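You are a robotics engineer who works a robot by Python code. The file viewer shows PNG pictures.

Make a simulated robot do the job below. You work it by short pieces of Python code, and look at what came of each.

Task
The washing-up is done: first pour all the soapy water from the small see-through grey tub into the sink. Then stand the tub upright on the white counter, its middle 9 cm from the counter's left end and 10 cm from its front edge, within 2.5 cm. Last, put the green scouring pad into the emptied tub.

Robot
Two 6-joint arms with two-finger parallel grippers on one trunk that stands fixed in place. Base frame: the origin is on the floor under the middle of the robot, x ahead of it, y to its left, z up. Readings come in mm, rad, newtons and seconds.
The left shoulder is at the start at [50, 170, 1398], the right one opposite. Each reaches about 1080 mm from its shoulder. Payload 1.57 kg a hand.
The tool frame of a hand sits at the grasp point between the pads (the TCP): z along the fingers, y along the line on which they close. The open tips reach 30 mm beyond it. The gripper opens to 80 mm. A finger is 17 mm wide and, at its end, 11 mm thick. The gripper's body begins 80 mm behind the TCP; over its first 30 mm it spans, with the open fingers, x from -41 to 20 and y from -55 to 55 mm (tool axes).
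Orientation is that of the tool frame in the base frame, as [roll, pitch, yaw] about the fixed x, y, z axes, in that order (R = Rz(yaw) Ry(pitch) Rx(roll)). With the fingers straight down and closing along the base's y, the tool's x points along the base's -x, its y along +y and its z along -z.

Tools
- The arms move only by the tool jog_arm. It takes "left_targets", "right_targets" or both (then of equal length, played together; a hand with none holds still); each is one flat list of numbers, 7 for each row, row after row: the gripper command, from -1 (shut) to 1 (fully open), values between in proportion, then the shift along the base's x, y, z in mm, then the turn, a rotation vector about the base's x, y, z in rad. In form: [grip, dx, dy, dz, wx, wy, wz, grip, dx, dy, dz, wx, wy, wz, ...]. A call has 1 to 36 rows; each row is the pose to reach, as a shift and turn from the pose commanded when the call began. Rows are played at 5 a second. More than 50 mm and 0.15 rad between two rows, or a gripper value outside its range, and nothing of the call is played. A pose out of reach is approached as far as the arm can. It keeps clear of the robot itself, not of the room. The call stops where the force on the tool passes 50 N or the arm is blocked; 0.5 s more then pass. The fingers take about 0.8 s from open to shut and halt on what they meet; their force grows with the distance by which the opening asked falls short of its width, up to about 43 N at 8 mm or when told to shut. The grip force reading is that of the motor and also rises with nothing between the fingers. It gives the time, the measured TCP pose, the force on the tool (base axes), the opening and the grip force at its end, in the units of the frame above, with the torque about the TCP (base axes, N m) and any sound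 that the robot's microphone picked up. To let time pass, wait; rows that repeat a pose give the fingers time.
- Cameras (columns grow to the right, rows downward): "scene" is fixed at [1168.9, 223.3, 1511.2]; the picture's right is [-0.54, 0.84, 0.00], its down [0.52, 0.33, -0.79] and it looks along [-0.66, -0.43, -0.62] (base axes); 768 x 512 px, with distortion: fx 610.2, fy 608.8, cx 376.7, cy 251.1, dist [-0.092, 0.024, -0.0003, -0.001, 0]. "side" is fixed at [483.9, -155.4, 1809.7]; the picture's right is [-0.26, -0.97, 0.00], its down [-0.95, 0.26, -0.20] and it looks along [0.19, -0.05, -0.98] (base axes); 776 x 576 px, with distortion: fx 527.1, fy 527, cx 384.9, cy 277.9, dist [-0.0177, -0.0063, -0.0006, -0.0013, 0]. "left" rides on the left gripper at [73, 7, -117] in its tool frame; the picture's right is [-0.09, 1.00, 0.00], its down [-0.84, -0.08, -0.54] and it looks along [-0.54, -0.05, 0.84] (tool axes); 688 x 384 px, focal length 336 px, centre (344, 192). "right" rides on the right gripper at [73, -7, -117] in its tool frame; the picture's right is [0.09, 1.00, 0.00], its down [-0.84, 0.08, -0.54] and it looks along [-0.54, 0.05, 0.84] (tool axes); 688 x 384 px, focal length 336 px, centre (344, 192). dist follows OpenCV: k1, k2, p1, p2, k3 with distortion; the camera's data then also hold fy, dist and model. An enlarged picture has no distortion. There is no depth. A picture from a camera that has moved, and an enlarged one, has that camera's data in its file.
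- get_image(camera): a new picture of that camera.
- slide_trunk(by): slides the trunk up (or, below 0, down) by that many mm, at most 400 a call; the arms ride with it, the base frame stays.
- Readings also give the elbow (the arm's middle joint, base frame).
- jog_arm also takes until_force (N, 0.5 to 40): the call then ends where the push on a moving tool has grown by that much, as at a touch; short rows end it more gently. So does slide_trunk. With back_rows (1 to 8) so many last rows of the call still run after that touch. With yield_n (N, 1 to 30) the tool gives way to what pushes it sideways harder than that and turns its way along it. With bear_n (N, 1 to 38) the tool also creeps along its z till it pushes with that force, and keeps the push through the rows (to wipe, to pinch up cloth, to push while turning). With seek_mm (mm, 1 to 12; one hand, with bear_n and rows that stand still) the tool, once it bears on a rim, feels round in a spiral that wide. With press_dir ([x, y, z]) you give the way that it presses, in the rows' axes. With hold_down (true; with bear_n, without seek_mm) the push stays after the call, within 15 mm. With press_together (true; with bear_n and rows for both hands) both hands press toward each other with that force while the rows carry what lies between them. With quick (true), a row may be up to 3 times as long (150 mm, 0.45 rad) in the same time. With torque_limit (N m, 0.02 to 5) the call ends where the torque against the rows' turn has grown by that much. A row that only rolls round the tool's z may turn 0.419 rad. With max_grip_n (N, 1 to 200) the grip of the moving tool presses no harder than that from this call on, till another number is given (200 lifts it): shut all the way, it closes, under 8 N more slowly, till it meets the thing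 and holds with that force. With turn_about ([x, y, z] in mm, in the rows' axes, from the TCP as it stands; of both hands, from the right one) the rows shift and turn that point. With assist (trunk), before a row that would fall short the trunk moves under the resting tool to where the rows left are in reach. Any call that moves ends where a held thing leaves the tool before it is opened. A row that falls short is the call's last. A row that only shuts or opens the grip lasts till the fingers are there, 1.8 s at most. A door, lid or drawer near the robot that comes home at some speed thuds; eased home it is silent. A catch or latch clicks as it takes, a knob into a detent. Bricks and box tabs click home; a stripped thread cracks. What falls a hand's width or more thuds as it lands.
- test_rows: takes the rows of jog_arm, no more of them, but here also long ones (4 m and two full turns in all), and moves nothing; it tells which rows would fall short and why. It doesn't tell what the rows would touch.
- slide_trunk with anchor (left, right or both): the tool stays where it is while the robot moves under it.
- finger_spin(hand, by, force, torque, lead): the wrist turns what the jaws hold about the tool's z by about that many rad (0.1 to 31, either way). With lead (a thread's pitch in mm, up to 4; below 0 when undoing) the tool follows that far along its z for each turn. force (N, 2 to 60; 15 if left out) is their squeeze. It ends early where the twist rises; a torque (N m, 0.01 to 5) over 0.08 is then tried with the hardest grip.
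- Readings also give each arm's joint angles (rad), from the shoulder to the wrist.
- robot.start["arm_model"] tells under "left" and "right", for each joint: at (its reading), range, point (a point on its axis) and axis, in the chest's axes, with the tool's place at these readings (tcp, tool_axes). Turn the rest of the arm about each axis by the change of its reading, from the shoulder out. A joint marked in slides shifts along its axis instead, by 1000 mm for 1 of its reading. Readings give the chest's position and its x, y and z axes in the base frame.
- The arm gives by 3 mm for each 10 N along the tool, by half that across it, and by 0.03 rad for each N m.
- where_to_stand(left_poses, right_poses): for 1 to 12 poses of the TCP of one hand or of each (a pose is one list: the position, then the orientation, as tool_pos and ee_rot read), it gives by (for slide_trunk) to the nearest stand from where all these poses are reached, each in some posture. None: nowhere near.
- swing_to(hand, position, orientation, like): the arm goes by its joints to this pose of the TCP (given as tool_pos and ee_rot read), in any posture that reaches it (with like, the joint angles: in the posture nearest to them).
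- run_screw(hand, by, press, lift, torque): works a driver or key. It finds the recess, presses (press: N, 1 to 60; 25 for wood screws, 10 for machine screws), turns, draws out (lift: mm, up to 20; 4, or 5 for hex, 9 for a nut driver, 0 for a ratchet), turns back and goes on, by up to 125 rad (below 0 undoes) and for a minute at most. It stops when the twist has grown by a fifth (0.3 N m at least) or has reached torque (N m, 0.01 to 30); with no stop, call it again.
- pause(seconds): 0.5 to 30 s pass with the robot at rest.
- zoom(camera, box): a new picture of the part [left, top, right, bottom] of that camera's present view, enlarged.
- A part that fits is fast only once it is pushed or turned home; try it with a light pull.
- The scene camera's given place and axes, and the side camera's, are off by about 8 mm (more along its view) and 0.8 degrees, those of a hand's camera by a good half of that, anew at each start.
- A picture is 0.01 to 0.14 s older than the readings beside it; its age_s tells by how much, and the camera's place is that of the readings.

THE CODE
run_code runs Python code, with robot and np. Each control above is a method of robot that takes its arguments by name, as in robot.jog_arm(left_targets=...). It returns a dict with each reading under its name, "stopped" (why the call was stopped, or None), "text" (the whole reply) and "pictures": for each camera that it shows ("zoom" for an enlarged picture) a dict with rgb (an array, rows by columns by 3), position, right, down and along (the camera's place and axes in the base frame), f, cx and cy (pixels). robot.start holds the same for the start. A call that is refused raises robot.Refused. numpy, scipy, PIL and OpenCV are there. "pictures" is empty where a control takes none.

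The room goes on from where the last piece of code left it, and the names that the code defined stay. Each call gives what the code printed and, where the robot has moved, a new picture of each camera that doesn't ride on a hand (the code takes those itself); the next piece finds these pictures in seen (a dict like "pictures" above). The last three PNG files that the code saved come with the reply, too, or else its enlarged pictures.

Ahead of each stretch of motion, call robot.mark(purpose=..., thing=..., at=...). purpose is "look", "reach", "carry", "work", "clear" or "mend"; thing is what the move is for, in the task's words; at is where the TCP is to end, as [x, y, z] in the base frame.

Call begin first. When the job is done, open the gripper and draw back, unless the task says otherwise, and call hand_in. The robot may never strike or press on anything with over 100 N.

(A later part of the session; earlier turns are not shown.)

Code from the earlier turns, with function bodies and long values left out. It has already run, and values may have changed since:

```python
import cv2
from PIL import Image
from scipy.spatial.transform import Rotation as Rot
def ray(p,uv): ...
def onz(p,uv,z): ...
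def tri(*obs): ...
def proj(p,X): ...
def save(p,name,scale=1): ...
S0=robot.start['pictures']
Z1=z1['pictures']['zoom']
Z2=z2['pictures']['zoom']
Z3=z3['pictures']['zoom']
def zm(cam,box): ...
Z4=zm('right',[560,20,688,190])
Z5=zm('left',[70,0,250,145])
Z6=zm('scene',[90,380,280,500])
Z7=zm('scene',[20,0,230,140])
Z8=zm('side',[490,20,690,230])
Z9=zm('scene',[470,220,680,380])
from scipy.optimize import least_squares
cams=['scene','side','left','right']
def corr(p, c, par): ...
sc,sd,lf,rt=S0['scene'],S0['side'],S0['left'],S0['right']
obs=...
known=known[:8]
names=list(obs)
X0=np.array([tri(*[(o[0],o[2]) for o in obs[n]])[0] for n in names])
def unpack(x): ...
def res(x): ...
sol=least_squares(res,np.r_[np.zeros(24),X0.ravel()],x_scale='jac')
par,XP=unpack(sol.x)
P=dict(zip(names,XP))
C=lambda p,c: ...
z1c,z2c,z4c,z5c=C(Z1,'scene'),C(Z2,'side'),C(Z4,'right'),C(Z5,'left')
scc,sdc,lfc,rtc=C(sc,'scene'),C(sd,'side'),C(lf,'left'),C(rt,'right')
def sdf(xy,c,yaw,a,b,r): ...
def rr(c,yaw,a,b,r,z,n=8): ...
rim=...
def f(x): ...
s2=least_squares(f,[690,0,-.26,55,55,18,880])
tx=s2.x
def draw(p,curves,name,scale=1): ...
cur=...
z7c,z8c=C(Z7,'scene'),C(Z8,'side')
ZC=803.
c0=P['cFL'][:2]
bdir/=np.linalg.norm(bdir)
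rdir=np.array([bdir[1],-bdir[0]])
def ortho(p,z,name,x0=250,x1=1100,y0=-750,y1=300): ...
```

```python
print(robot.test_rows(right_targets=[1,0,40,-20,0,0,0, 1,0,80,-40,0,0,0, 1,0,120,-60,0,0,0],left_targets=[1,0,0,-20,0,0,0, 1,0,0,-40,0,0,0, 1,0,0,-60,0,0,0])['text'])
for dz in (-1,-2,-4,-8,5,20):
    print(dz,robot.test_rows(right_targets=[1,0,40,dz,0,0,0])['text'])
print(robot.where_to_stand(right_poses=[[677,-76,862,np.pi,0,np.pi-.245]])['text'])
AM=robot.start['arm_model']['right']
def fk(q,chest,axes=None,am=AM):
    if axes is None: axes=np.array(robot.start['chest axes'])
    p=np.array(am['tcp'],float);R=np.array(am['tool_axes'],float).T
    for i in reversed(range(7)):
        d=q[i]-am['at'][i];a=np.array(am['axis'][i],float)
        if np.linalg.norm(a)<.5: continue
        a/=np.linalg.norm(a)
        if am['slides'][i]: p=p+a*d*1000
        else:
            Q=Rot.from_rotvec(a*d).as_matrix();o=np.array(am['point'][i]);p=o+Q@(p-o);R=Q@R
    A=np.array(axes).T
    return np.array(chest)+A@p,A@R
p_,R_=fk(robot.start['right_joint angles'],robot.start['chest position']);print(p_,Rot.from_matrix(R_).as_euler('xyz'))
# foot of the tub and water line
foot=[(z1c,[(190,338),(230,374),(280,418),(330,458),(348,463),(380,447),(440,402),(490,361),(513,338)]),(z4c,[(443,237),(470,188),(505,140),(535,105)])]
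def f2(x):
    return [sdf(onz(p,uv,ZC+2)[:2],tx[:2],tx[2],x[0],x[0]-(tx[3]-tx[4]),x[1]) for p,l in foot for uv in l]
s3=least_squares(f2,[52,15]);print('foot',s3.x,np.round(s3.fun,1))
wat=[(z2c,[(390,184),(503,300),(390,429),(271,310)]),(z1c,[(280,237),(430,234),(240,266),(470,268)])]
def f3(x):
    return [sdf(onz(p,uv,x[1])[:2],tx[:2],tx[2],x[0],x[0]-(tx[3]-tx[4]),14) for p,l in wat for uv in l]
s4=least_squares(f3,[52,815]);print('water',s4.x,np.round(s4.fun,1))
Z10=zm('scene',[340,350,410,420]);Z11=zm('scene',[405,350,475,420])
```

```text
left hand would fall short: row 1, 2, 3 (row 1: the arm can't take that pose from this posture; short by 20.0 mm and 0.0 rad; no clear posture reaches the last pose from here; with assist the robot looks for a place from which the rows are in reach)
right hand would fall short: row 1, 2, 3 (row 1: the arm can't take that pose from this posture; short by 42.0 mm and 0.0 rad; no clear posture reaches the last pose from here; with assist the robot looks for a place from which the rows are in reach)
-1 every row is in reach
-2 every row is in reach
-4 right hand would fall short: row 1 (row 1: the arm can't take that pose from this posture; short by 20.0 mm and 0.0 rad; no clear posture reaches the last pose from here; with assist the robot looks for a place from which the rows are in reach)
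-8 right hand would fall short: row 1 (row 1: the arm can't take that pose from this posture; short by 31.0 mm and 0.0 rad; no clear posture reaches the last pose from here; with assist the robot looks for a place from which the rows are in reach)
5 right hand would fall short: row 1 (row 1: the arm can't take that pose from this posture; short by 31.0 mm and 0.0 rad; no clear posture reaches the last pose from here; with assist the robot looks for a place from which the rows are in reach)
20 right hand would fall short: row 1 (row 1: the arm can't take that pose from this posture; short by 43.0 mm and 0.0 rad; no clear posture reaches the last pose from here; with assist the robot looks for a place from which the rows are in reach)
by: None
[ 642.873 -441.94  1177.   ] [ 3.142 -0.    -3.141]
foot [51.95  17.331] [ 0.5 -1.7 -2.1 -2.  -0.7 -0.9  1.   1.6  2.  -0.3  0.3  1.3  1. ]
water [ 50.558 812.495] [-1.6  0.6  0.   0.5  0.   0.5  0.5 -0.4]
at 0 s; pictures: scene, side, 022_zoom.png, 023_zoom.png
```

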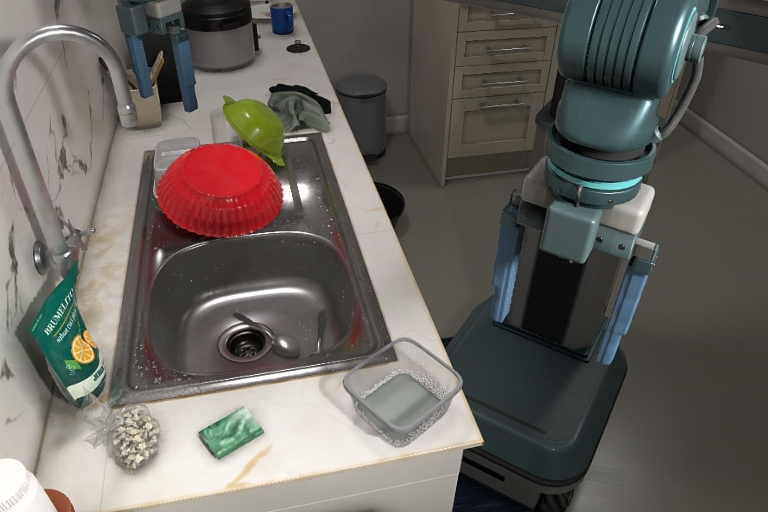

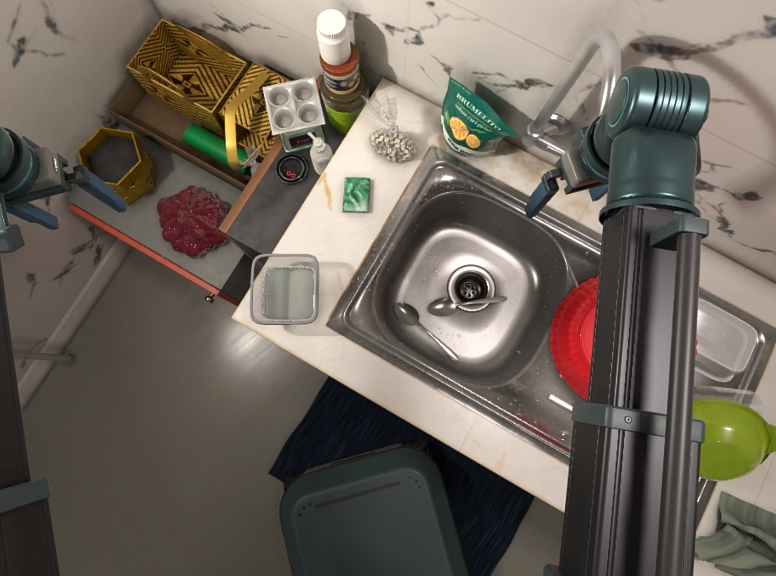

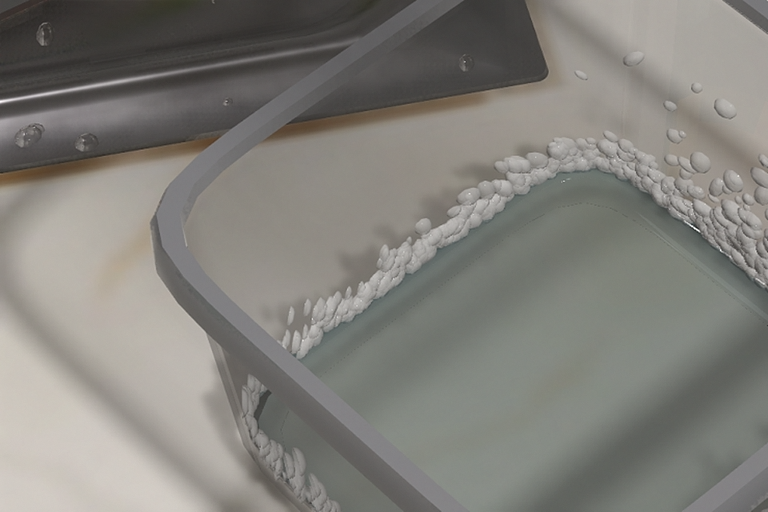

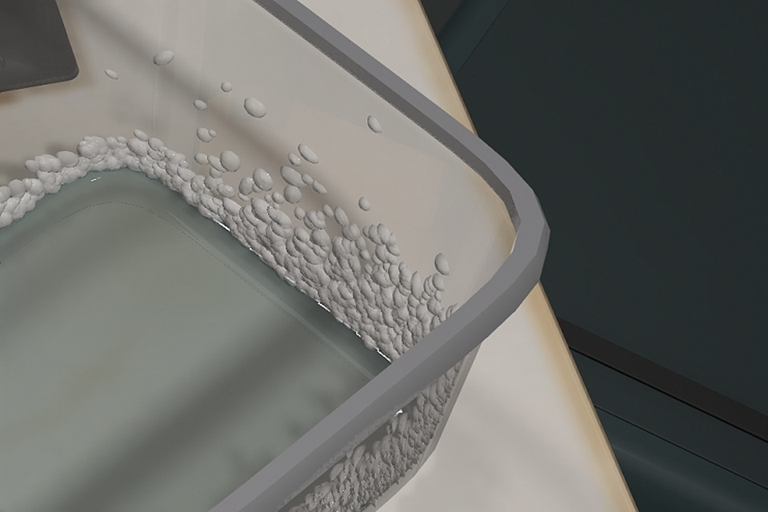

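```python
L=220.
ez=np.array([0,0,1.])
yawT=tx[2];e1=np.array([np.cos(yawT),np.sin(yawT),0]);e2=np.cross(ez,e1)
TAP=np.radians(10);BETA=np.radians(43)
n=np.cos(TAP)*e1+np.sin(TAP)*ez;dw=np.sin(TAP)*e1-np.cos(TAP)*ez
zt=np.sin(BETA)*e2+np.cos(BETA)*dw;yt=-n;Rg=np.stack([np.cross(yt,zt),yt,zt],1)
RIMZ=866.5
tubc=np.array([tx[0],tx[1],ZC])
G=tubc-e1*(tx[3]+2.2)-e2*3;G[2]=RIMZ-5
print('grasp',G,Rot.from_matrix(Rg).as_euler('xyz'),'wrist',G-L*zt)
cmd={'p':np.array(robot.start['right_tool_pos'],float),'R':Rot.from_euler('xyz',robot.start['right_ee_rot']).as_matrix()}
def Wof(p,R): return p-L*R[:,2]
def rows(poses,grips):
    out=[]
    if np.isscalar(grips): grips=[grips]*len(poses)
    for (p,R),g in zip(poses,grips):
        out+=[float(g)]+list(map(float,p-cmd['p']))+list(map(float,Rot.from_matrix(R@cmd['R'].T).as_rotvec()))
    return out
def steps(poses):
    ps=[(cmd['p'],cmd['R'])]+list(poses)
    return (np.round([np.linalg.norm(b[0]-a[0]) for a,b in zip(ps,ps[1:])]),np.round([Rot.from_matrix(b[1]@a[1].T).magnitude() for a,b in zip(ps,ps[1:])],3))
def ease(n):
    t=np.arange(1,n+1)/n
    return .35*t+.65*(1-np.cos(np.pi*t))/2
def glide(W1,R1,n):
    W0=Wof(cmd['p'],cmd['R']);W1=np.array([W1[0],W1[1],W0[2]]);rv=Rot.from_matrix(R1@cmd['R'].T).as_rotvec();out=[]
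    for s_ in ease(n):
        R=Rot.from_rotvec(rv*s_).as_matrix()@cmd['R'];out.append((W0+(W1-W0)*s_+L*R[:,2],R))
    return out
app=glide(Wof(G,Rg),Rg,18)
print(steps(app));print(np.array([p for p,R in app]))
print(robot.test_rows(right_targets=rows(app,0))['text'])
# tub in the tool frame
Bt=np.stack([e1,e2,ez],1)
def tubpts(c,B):
    a=rr(np.zeros(2),0,tx[3]+5,tx[4]+5,24,63);b=rr(np.zeros(2),0,52,48,17,0)
    return np.r_[a,b]@B.T+c
LIP=np.array([0,tx[4]+2,63.5])
def pourpose(lipxy,al,Wz):
    Q=Rot.from_rotvec(-e1*al).as_matrix();R=Q@Rg;B=Q@Bt
    lip_rel=Q@(tubc+Bt@LIP-G)
    p=np.array([lipxy[0]-lip_rel[0],lipxy[1]-lip_rel[1],Wz+L*R[2,2]])
    return p,R,p+Q@(tubc-G),B,p+lip_rel
Wz0=Wof(cmd['p'],cmd['R'])[2]
tp=[app[-1]]+[pourpose((640,-335),np.radians(a),Wz0)[:2] for a in (0,20,40,60,80,100,110,120)]
print(robot.test_rows(right_targets=rows(tp,0))['text'])
Wz=Wof(G,Rg)[2]+50
for a in (0,10,20,30,40,55,70,80,100,118):
    p,R,c,B,lip=pourpose((640,-335),np.radians(a),Wz);T=tubpts(c,B)
    print(a,'tcp',p,'W',Wof(p,R),'lip z',round(lip[2]),'tub min',T.min(0),'max',T.max(0),'cam',p+R@[73,-7,-117])
```

```text
grasp [629.159  -7.184 861.5  ] [-2.905  0.736 -1.655] wrist [ 565.637 -145.956 1019.953]
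(array([ 9., 13., 17., 21., 25., 28., 31., 33., 34., 35., 35., 33., 31.,
       28., 25., 21., 16., 12.]), array([0.038, 0.053, 0.068, 0.081, 0.093, 0.103, 0.11 , 0.116, 0.118,
       0.118, 0.116, 0.11 , 0.103, 0.093, 0.081, 0.068, 0.053, 0.038]))
[[ 646.07  -434.759 1176.344]
 [ 648.852 -421.621 1176.557]
 [ 652.177 -404.564 1177.08 ]
 [ 655.802 -383.662 1178.077]
 [ 659.419 -359.113 1179.707]
 [ 662.671 -331.264 1182.1  ]
 [ 665.189 -300.624 1185.335]
 [ 666.637 -267.866 1189.419]
 [ 666.757 -233.799 1194.277]
 [ 665.415 -199.336 1199.755]
 [ 662.63  -165.426 1205.634]
 [ 658.575 -132.998 1211.657]
 [ 653.561 -102.901 1217.555]
 [ 647.998  -75.856 1223.076]
 [ 642.348  -52.431 1228.006]
 [ 637.068  -33.034 1232.179]
 [ 632.565  -17.914 1235.48 ]
 [ 629.159   -7.184 1237.846]]
every row is in reach
right hand would fall short: row 1, 3, 4, 5, 6 (row 1: the arm can't take that pose from this posture; short by 432.0 mm and 1.518 rad; another posture of the arm reaches the last pose; with assist the robot looks for a place from which the rows are in reach)
0 tcp [ 563.278 -379.503  911.5  ] W [ 499.756 -518.274 1069.953] lip z 916 tub min [ 551.404 -462.992  853.   ] max [ 700.055 -321.079  916.   ] cam [ 531.611 -508.868  947.954]
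10 tcp [ 563.295 -379.434  887.853] W [ 507.005 -489.302 1069.953] lip z 882 tub min [ 551.759 -461.308  821.386] max [ 700.092 -321.199  902.494] cam [ 533.656 -500.695  946.881]
20 tcp [ 563.767 -377.546  869.739] W [ 515.596 -454.966 1069.953] lip z 853 tub min [ 552.854 -462.446  797.324] max [ 700.243 -321.386  894.077] cam [ 537.076 -487.024  949.546]
30 tcp [ 564.681 -373.897  857.709] W [ 525.268 -416.31  1069.953] lip z 831 tub min [ 554.658 -464.577  781.546] max [ 700.503 -321.634  891.003] cam [ 541.769 -468.27   955.871]
40 tcp [ 566.007 -368.596  852.127] W [ 535.727 -374.508 1069.953] lip z 816 tub min [ 557.114 -463.056  774.532] max [ 700.866 -321.935  893.367] cam [ 547.591 -445.002  965.661]
55 tcp [ 568.68  -357.913  856.163] W [ 552.192 -308.702 1069.953] lip z 808 tub min [ 561.854 -454.232  780.832] max [ 701.576 -322.225  906.905] cam [ 558.046 -403.216  986.169]
70 tcp [ 572.006 -344.617  874.768] W [ 568.588 -243.173 1069.953] lip z 818 tub min [ 567.428 -438.157  806.836] max [ 702.582 -322.268  931.555] cam [ 569.925 -355.74  1012.387]
80 tcp [ 574.477 -334.743  894.678] W [ 578.925 -201.856 1069.953] lip z 835 tub min [ 570.592 -424.298  831.65 ] max [ 703.435 -321.642  953.36 ] cam [ 578.237 -322.516 1032.168]
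100 tcp [ 579.686 -313.924  949.708] W [ 596.782 -130.487 1069.953] lip z 888 tub min [ 575.548 -404.49   885.117] max [ 708.391 -301.834 1006.828] cam [ 594.673 -256.826 1074.537]
118 tcp [ 584.247 -295.696 1011.866] W [ 608.198  -84.859 1069.953] lip z 955 tub min [ 577.821 -393.993  952.543] max [ 715.364 -268.766 1079.062] cam [ 607.896 -203.981 1112.345]
at 0 s; pictures: scene, side
```

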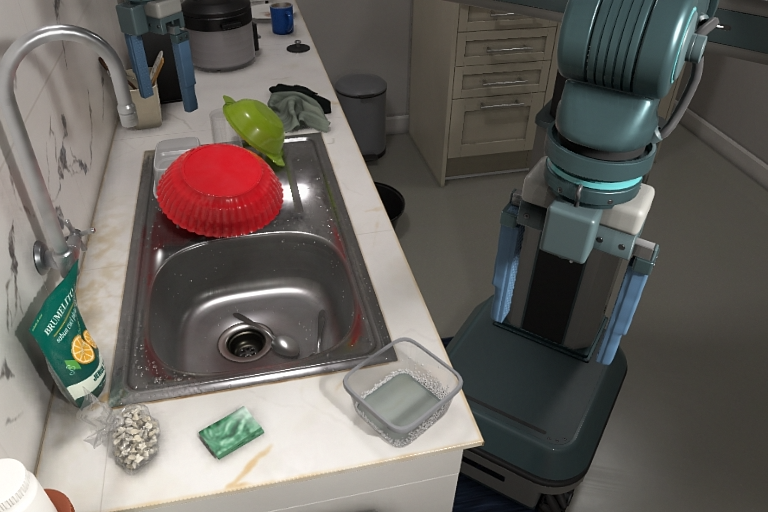

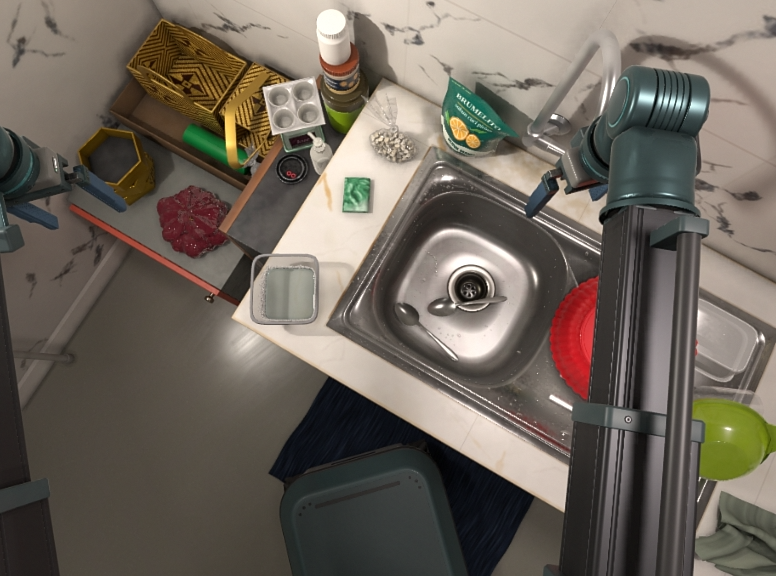

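```python
p0,R0=pourpose((640,-335),0,Wz0)[:2]
tp=glide(Wof(p0,R0),R0,12)+[pourpose((640,-335),np.radians(a),Wz0)[:2] for a in np.arange(6,125,6)]
print(len(tp),robot.test_rows(right_targets=rows(tp,0))['text'])
```

```text
32 every row is in reach
at 0 s; pictures: scene, side
```

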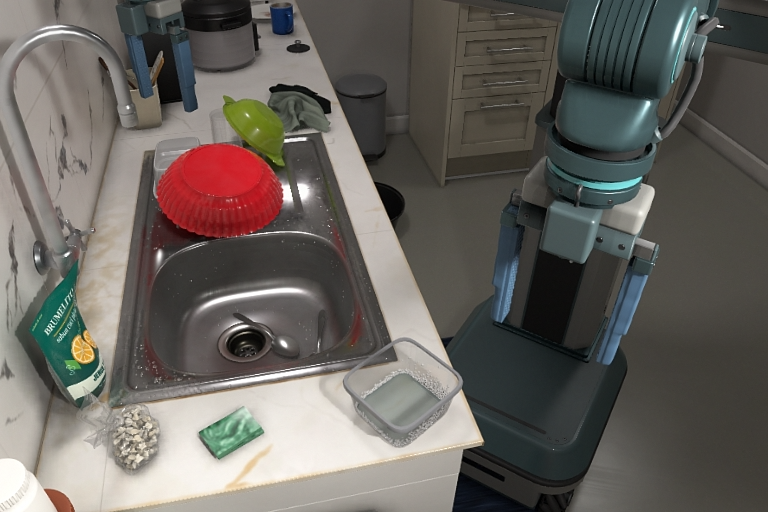

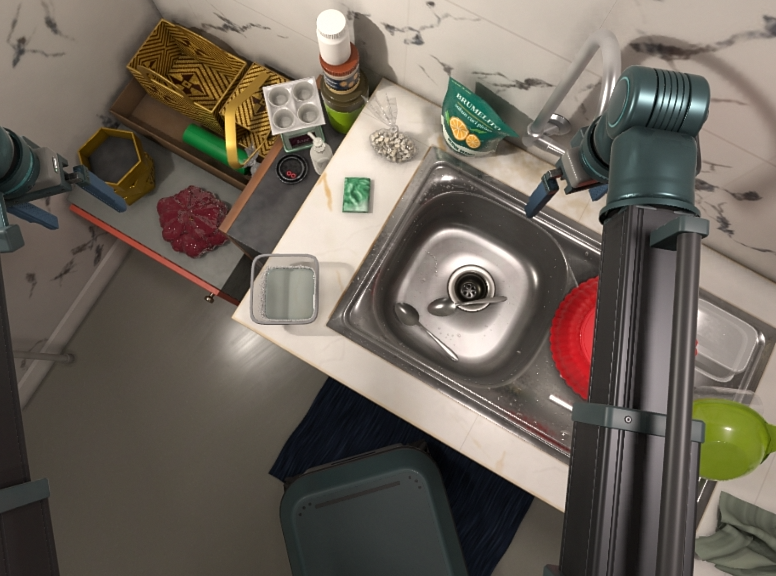

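```python
def brief(r):
    print({k:r[k] for k in ('stopped','time','right_tool_pos','right_ee_rot','right_wrist_force','right_moment','right_gripper_width','right_finger_force','left_tool_pos','left_wrist_force','chest position') if k in r})
    for ln in r['text'].split('\n'):
        if not ln.split(':')[0].startswith(('left_','right_','time','chest','trunk')): print('>>',ln)
def jog(poses,grips,**kw):
    r=robot.jog_arm(right_targets=rows(poses,grips),**kw)
    if r['stopped'] is None: cmd['p'],cmd['R']=poses[-1][0].copy(),poses[-1][1].copy()
    else: cmd['p'],cmd['R']=meas(r)
    brief(r);return r
def meas(r): return np.array(r['right_tool_pos'],float),Rot.from_euler('xyz',r['right_ee_rot']).as_matrix()
def slide(by,**kw):
    r=robot.slide_trunk(by=float(by),**kw)
    if r['stopped'] is None: cmd['p']=cmd['p']+[0,0,by]
    else: cmd['p']=np.array([cmd['p'][0],cmd['p'][1],r['right_tool_pos'][2]])
    brief(r);return r
robot.mark(purpose='reach',thing='small see-through grey tub',at=[float(v) for v in G])
r=jog(app,list(np.linspace(1,.1,8))+[.1]*10)
print('cmd',cmd['p'],Rot.from_matrix(cmd['R']).as_euler('xyz'))
if r['stopped'] is None and np.linalg.norm(meas(r)[0]-cmd['p'])<6:
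    r=slide(915-cmd['p'][2])
    H1=robot.get_image(camera='right')['pictures']['right']
    cur=[(rr(tx[:2],tx[2],tx[3],tx[4],tx[5],RIMZ),(255,0,0)),(rr(tx[:2],tx[2],52,48,17,804),(0,0,255))]
    draw(C(H1,'right'),cur,'h1.png',1.5)
```

```text
{'stopped': None, 'time': 4.7, 'right_tool_pos': [627.3, -5.4, 1236.9], 'right_ee_rot': [-2.909, 0.739, -1.663], 'right_wrist_force': [-0.9, 0.0, -0.4], 'right_moment': [-0.01, -0.02, 0.01], 'right_gripper_width': 43.9, 'right_finger_force': 0.1, 'left_tool_pos': [793.3, 169.8, 1175.8], 'left_wrist_force': [0.2, -0.8, 0.8], 'chest position': [2.2, -0.3, 1397.3]}
>> right joints allow a turn about the tool's z of: [4.363, -1.396]
cmd [ 629.159   -7.184 1237.846] [-2.905  0.736 -1.655]
{'stopped': None, 'time': 8.9, 'right_tool_pos': [625.3, -5.7, 915.0], 'right_ee_rot': [-2.904, 0.736, -1.657], 'right_wrist_force': [0.5, -0.6, -0.5], 'right_moment': [0.02, 0.02, -0.01], 'right_gripper_width': 43.9, 'right_finger_force': 0.1, 'left_tool_pos': [792.9, 170.1, 851.9], 'left_wrist_force': [1.0, 0.0, 0.6], 'chest position': [1.0, 1.0, 1074.1]}
at 9 s; pictures: scene, side, h1.png
```

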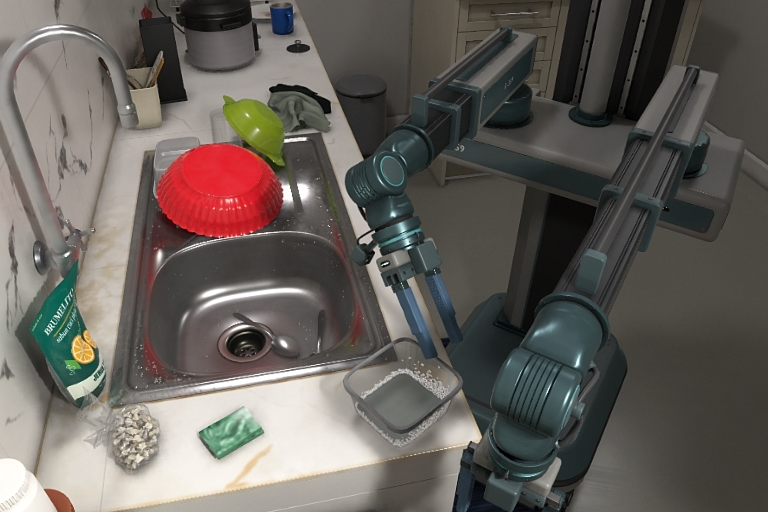

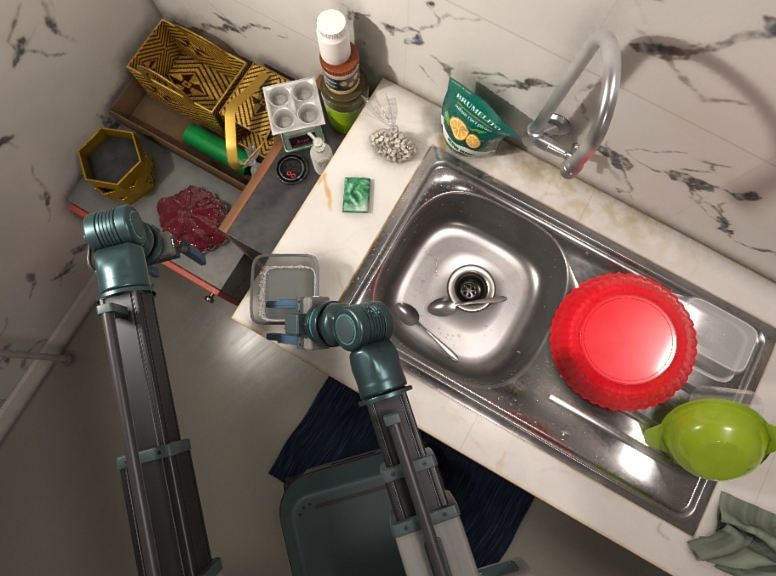

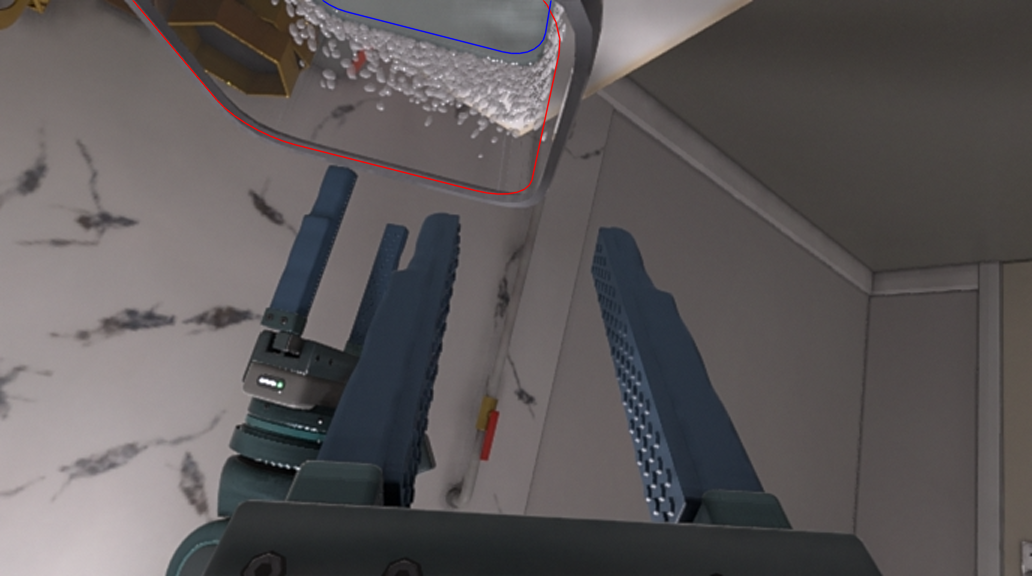

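```python
pm,Rm=meas(r)
for xx in (8.5,0):
    T=np.array([[xx,-22,30],[xx,22,30]])@Rm.T+pm
    print(proj(H1,T)*1.5,proj(C(H1,'right'),T)*1.5)
Za=zm('right',[250,0,450,180]);Zb=zm('side',[240,245,340,355]);Zc=zm('scene',[370,270,490,400])
sd1=seen['side'];sc1=seen['scene']
```

```text
[[452.283 202.163]
 [591.848 214.211]] [[459.574 200.446]
 [594.296 212.179]]
[[451.608 226.793]
 [587.28  238.159]] [[458.718 224.272]
 [589.797 235.365]]
at 9 s; pictures: 034_zoom.png, 035_zoom.png, 036_zoom.png
```

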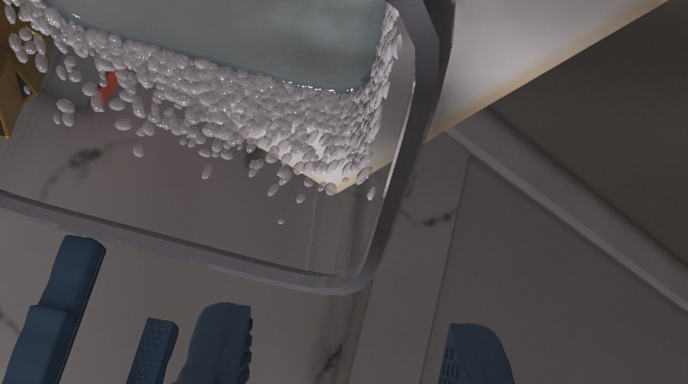

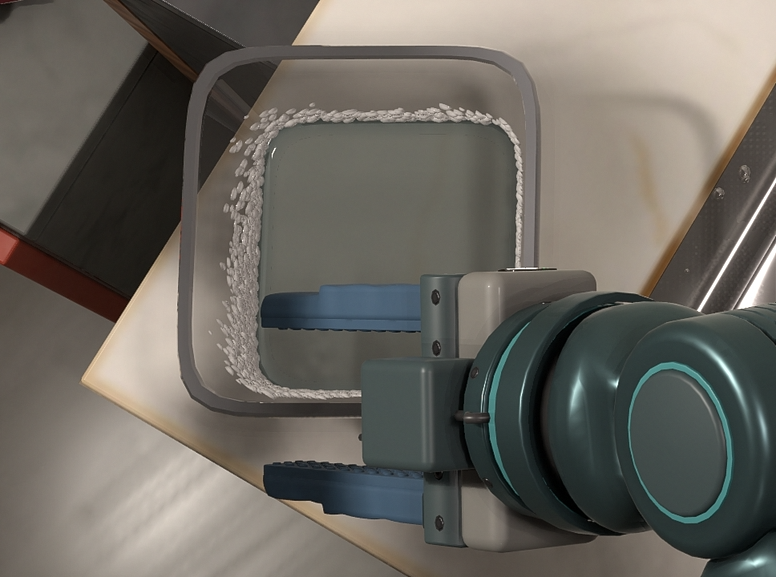

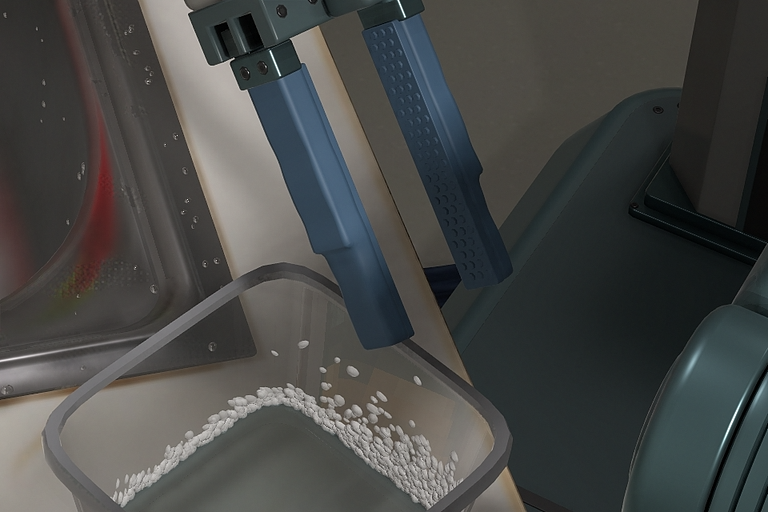

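```python
zbc,zcc,zac=C(Zb,'side'),C(Zc,'scene'),C(Za,'right')
def finger(pm,Rm,w):
    out=[]
    for s_ in(-1,1):
        out.append((np.array([[8.5,s_*w/2,30],[-8.5,s_*w/2,30],[-8.5,s_*(w/2+11),30],[8.5,s_*(w/2+11),30]])@Rm.T+pm,(0,255,0)))
    return out
cur=[(rr(tx[:2],tx[2],tx[3],tx[4],tx[5],RIMZ),(255,0,0))]+finger(pm,Rm,43.9)
draw(zbc,cur,'a.png');draw(zcc,cur,'b.png');draw(zac,cur,'c.png')
for a,b in (((262,311),(390,342)),((265,481),(489,281))):
    X,e=tri((zbc,a),(zcc,b));print(X,e,Rm.T@(X-pm))
print('counter corner',proj(zac,P['cFL']),tri((zac,(337,193)),(zbc,(82,381)),(z1c,(651,441))))
```

```text
[664.375   9.54  907.813] [2.3, 2.3] [ -8.922 -32.377  26.133]
[611.104  22.121 897.183] [3.1, 3.1] [-7.676 23.368 26.229]
counter corner [[330.049 191.945]] (array([674.41 , 101.317, 802.753]), [1.7, 1.7, 0.2])
at 9 s; pictures: a.png, b.png, c.png
```

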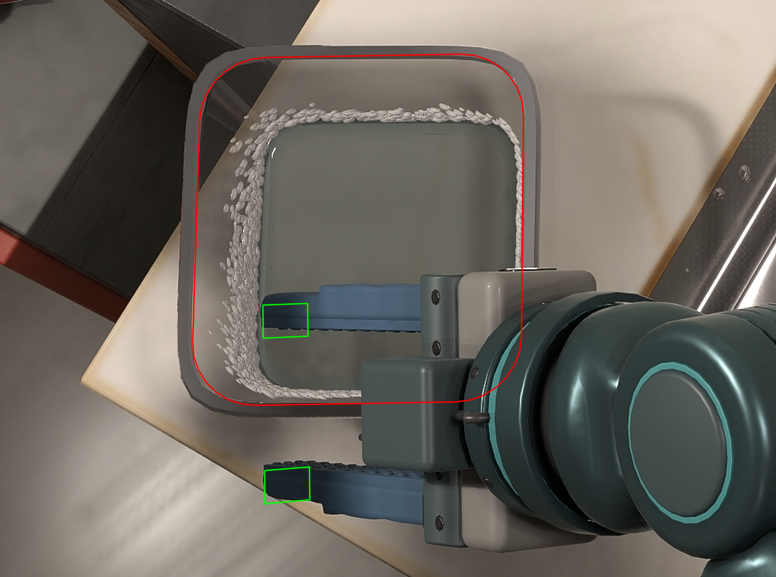

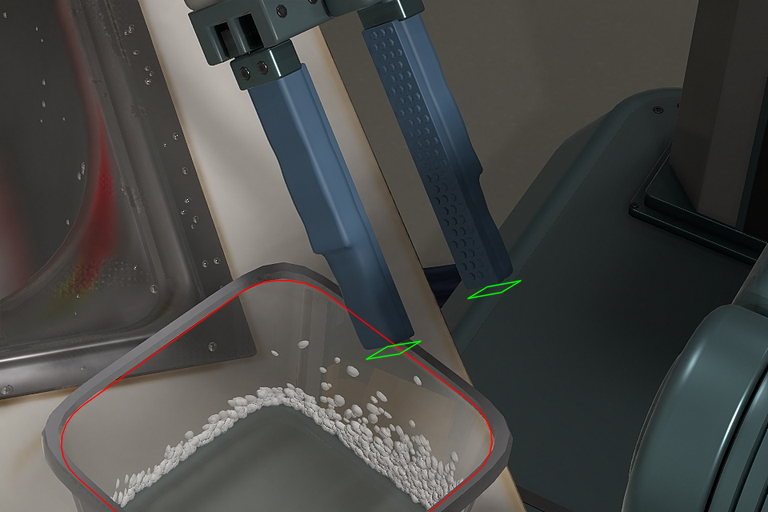

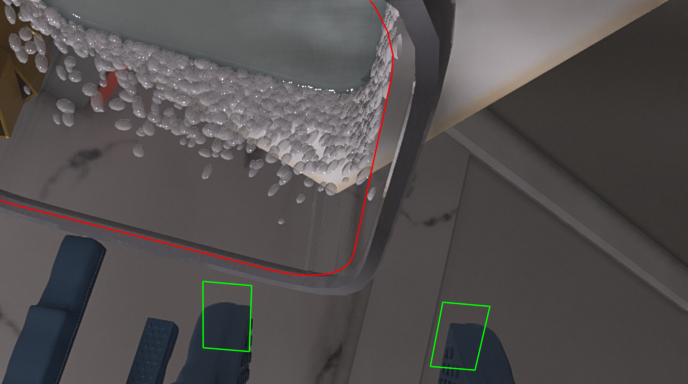

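```python
r=slide(-55,until_force=6)
if r['stopped'] is None:
    H2=robot.get_image(camera='right')['pictures']['right']
    hold=(cmd['p'].copy(),cmd['R'].copy())
    r=jog([hold]*5,[-.3,-.6,-.8,-1,-1])
    H3=robot.get_image(camera='right')['pictures']['right']
    save(H2,'h2.png',1.5);save(H3,'h3.png',1.5)
    save(zm('scene',[330,310,490,460]),'z.png')
```

```text
{'stopped': None, 'time': 13.1, 'right_tool_pos': [627.2, -5.2, 860.6], 'right_ee_rot': [-2.903, 0.738, -1.655], 'right_wrist_force': [0.1, 0.2, -0.6], 'right_moment': [0.0, 0.04, -0.03], 'right_gripper_width': 43.9, 'right_finger_force': 0.1, 'left_tool_pos': [793.1, 170.4, 798.0], 'left_wrist_force': [0.3, 0.5, -0.6], 'chest position': [0.5, -0.0, 1019.6]}
{'stopped': None, 'time': 14.9, 'right_tool_pos': [626.6, -6.4, 860.3], 'right_ee_rot': [-2.909, 0.741, -1.658], 'right_wrist_force': [-0.2, -1.0, 0.0], 'right_moment': [0.0, 0.04, -0.05], 'right_gripper_width': 2.6, 'right_finger_force': 43.2, 'left_tool_pos': [793.2, 170.3, 798.0], 'left_wrist_force': [0.3, -1.0, -0.3], 'chest position': [0.5, -0.0, 1019.6]}
>> right joints allow a turn about the tool's z of: [4.363, -1.396]
at 15 s; pictures: scene, side, h2.png, h3.png, z.png
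```

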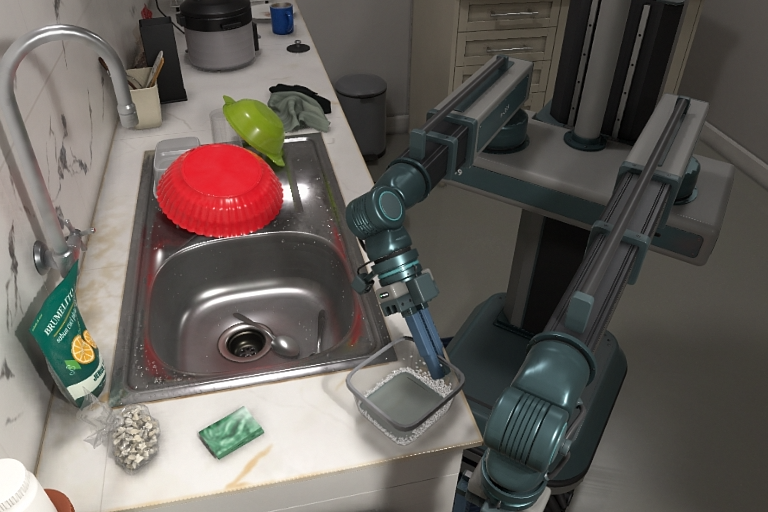

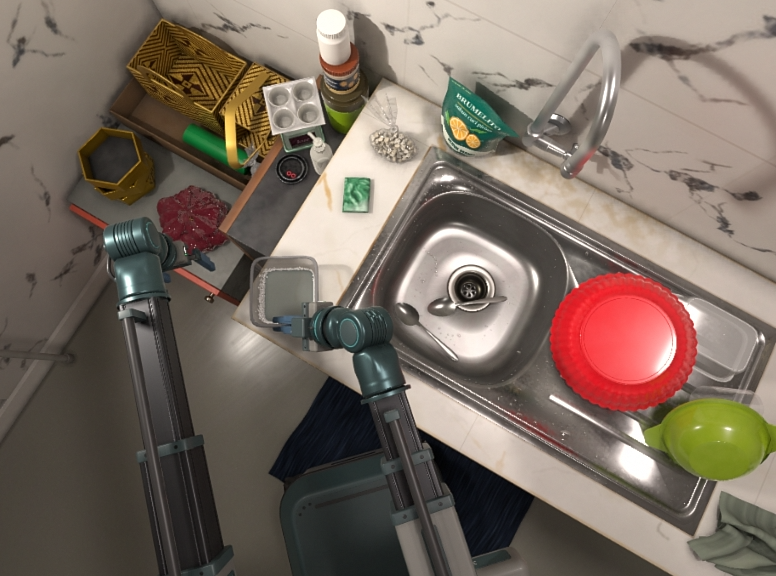

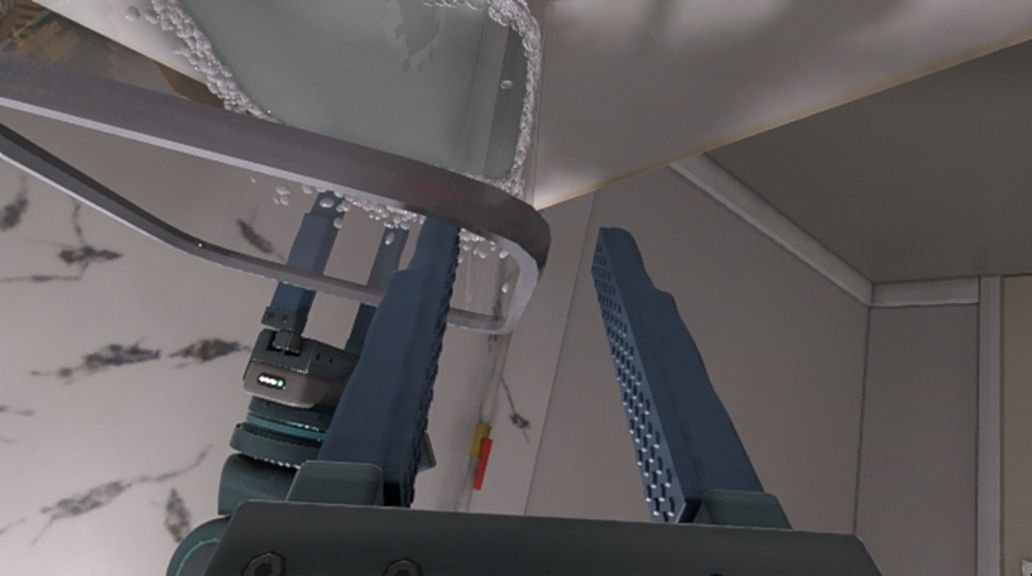

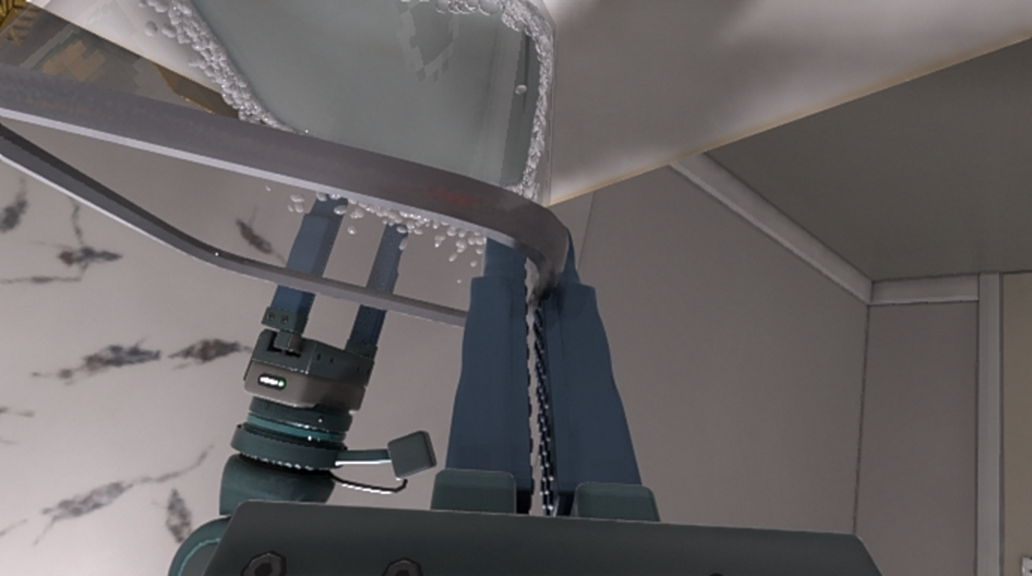

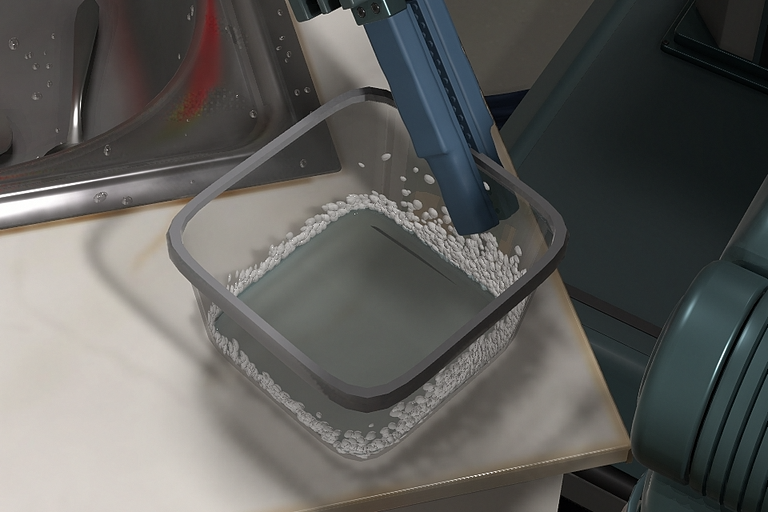

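```python
grasp_meas=meas(r);grasp_cmd=(cmd['p'].copy(),cmd['R'].copy())
Zg1=zm('scene',[330,310,490,460]);Zg2=zm('side',[240,245,340,355])
robot.mark(purpose='carry',thing='small see-through grey tub',at=[590,-290,905])
r=slide(50)
H4=robot.get_image(camera='right')['pictures']['right'];save(H4,'h4.png',1.5)
Zl1=zm('scene',[335,290,495,440]);Zl2=zm('side',[230,245,340,355])
save(Zl1,'zl1.png');save(Zl2,'zl2.png')
```

```text
{'stopped': None, 'time': 16.2, 'right_tool_pos': [626.8, -6.7, 909.2], 'right_ee_rot': [-2.908, 0.742, -1.658], 'right_wrist_force': [1.1, -0.3, 0.5], 'right_moment': [0.01, 0.01, 0.06], 'right_gripper_width': 17.1, 'right_finger_force': 0.1, 'left_tool_pos': [794.5, 170.5, 846.5], 'left_wrist_force': [-1.3, 0.2, -0.3], 'chest position': [2.7, -0.3, 1067.9]}
at 17 s; pictures: scene, side, h4.png, zl1.png, zl2.png
```

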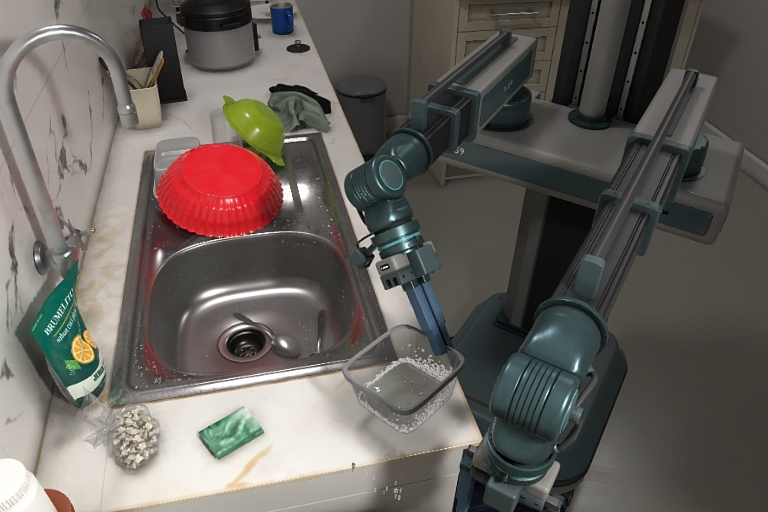

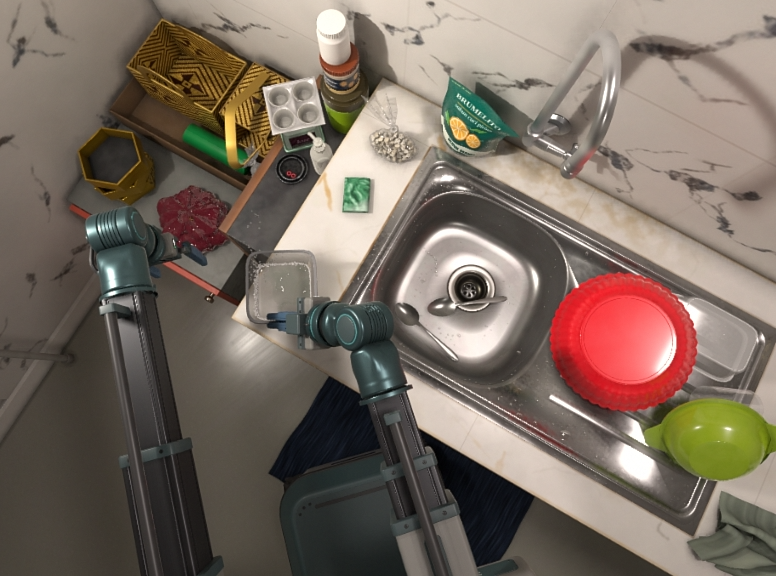

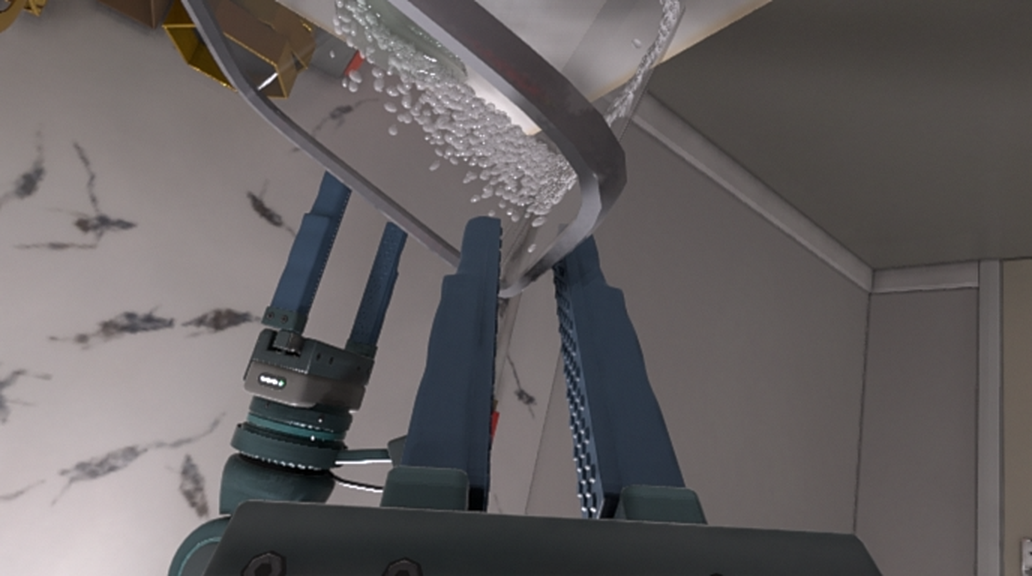

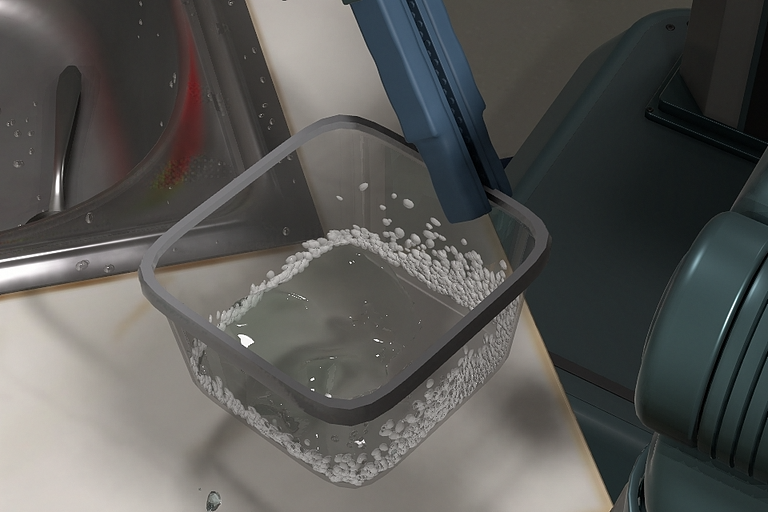

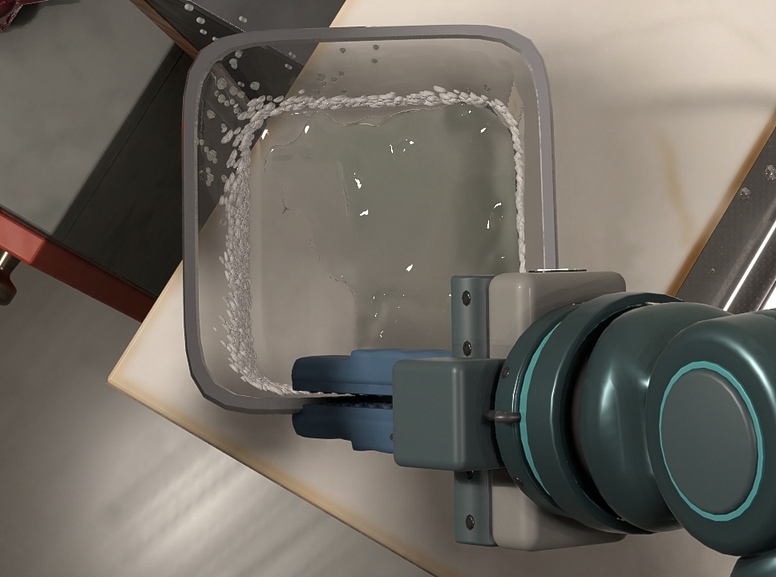

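```python
print(r['text'])
r=robot.pause(seconds=0.5);brief(r)
H5=robot.get_image(camera='right')['pictures']['right'];save(H5,'h5.png',1.5)
Zl1=zm('scene',[320,300,500,510]);Zl2=zm('side',[215,225,345,345])
save(Zl1,'zl1.png');save(Zl2,'zl2.png')
```

```text
time: 16.2
left_tool_pos: [794.5, 170.5, 846.5]
left_ee_rot: [-3.14, -0.002, 3.14]
left_wrist_force: [-1.3, 0.2, -0.3]
left_moment: [0.03, 0.02, 0.0]
left_gripper_width: 80.0
left_finger_force: 0.0
left_joint angles: [0.0, 0.0, 0.147, 0.195, 0.0, -1.571, 0.0]
left_elbow: [692.6, 173.7, 1069.3]
right_tool_pos: [626.8, -6.7, 909.2]
right_ee_rot: [-2.908, 0.742, -1.658]
right_wrist_force: [1.1, -0.3, 0.5]
right_moment: [0.01, 0.01, 0.06]
right_gripper_width: 17.1
right_finger_force: 0.1
right_joint angles: [-0.047, 0.0, 0.045, 0.068, 0.712, -1.248, -1.468]
right_elbow: [462.6, -149.5, 1069.0]
trunk travel left (down, up): [-575.0, 395.0]
chest position: [2.7, -0.3, 1067.9]
chest axes: [[1.0, 0.0, -0.0015], [0.0, 1.0, -0.0001], [0.0015, 0.0001, 1.0]]
{'stopped': None, 'time': 18.6, 'right_tool_pos': [626.8, -6.7, 909.1], 'right_ee_rot': [-2.909, 0.74, -1.658], 'right_wrist_force': [0.2, -0.4, -0.1], 'right_moment': [0.04, 0.03, 0.01], 'right_gripper_width': 2.7, 'right_finger_force': 43.1, 'left_tool_pos': [794.5, 170.5, 846.5], 'left_wrist_force': [-0.2, 0.0, 0.3], 'chest position': [2.7, -0.3, 1067.9]}
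at 19 s; pictures: scene, side, h5.png, zl1.png, zl2.png
```

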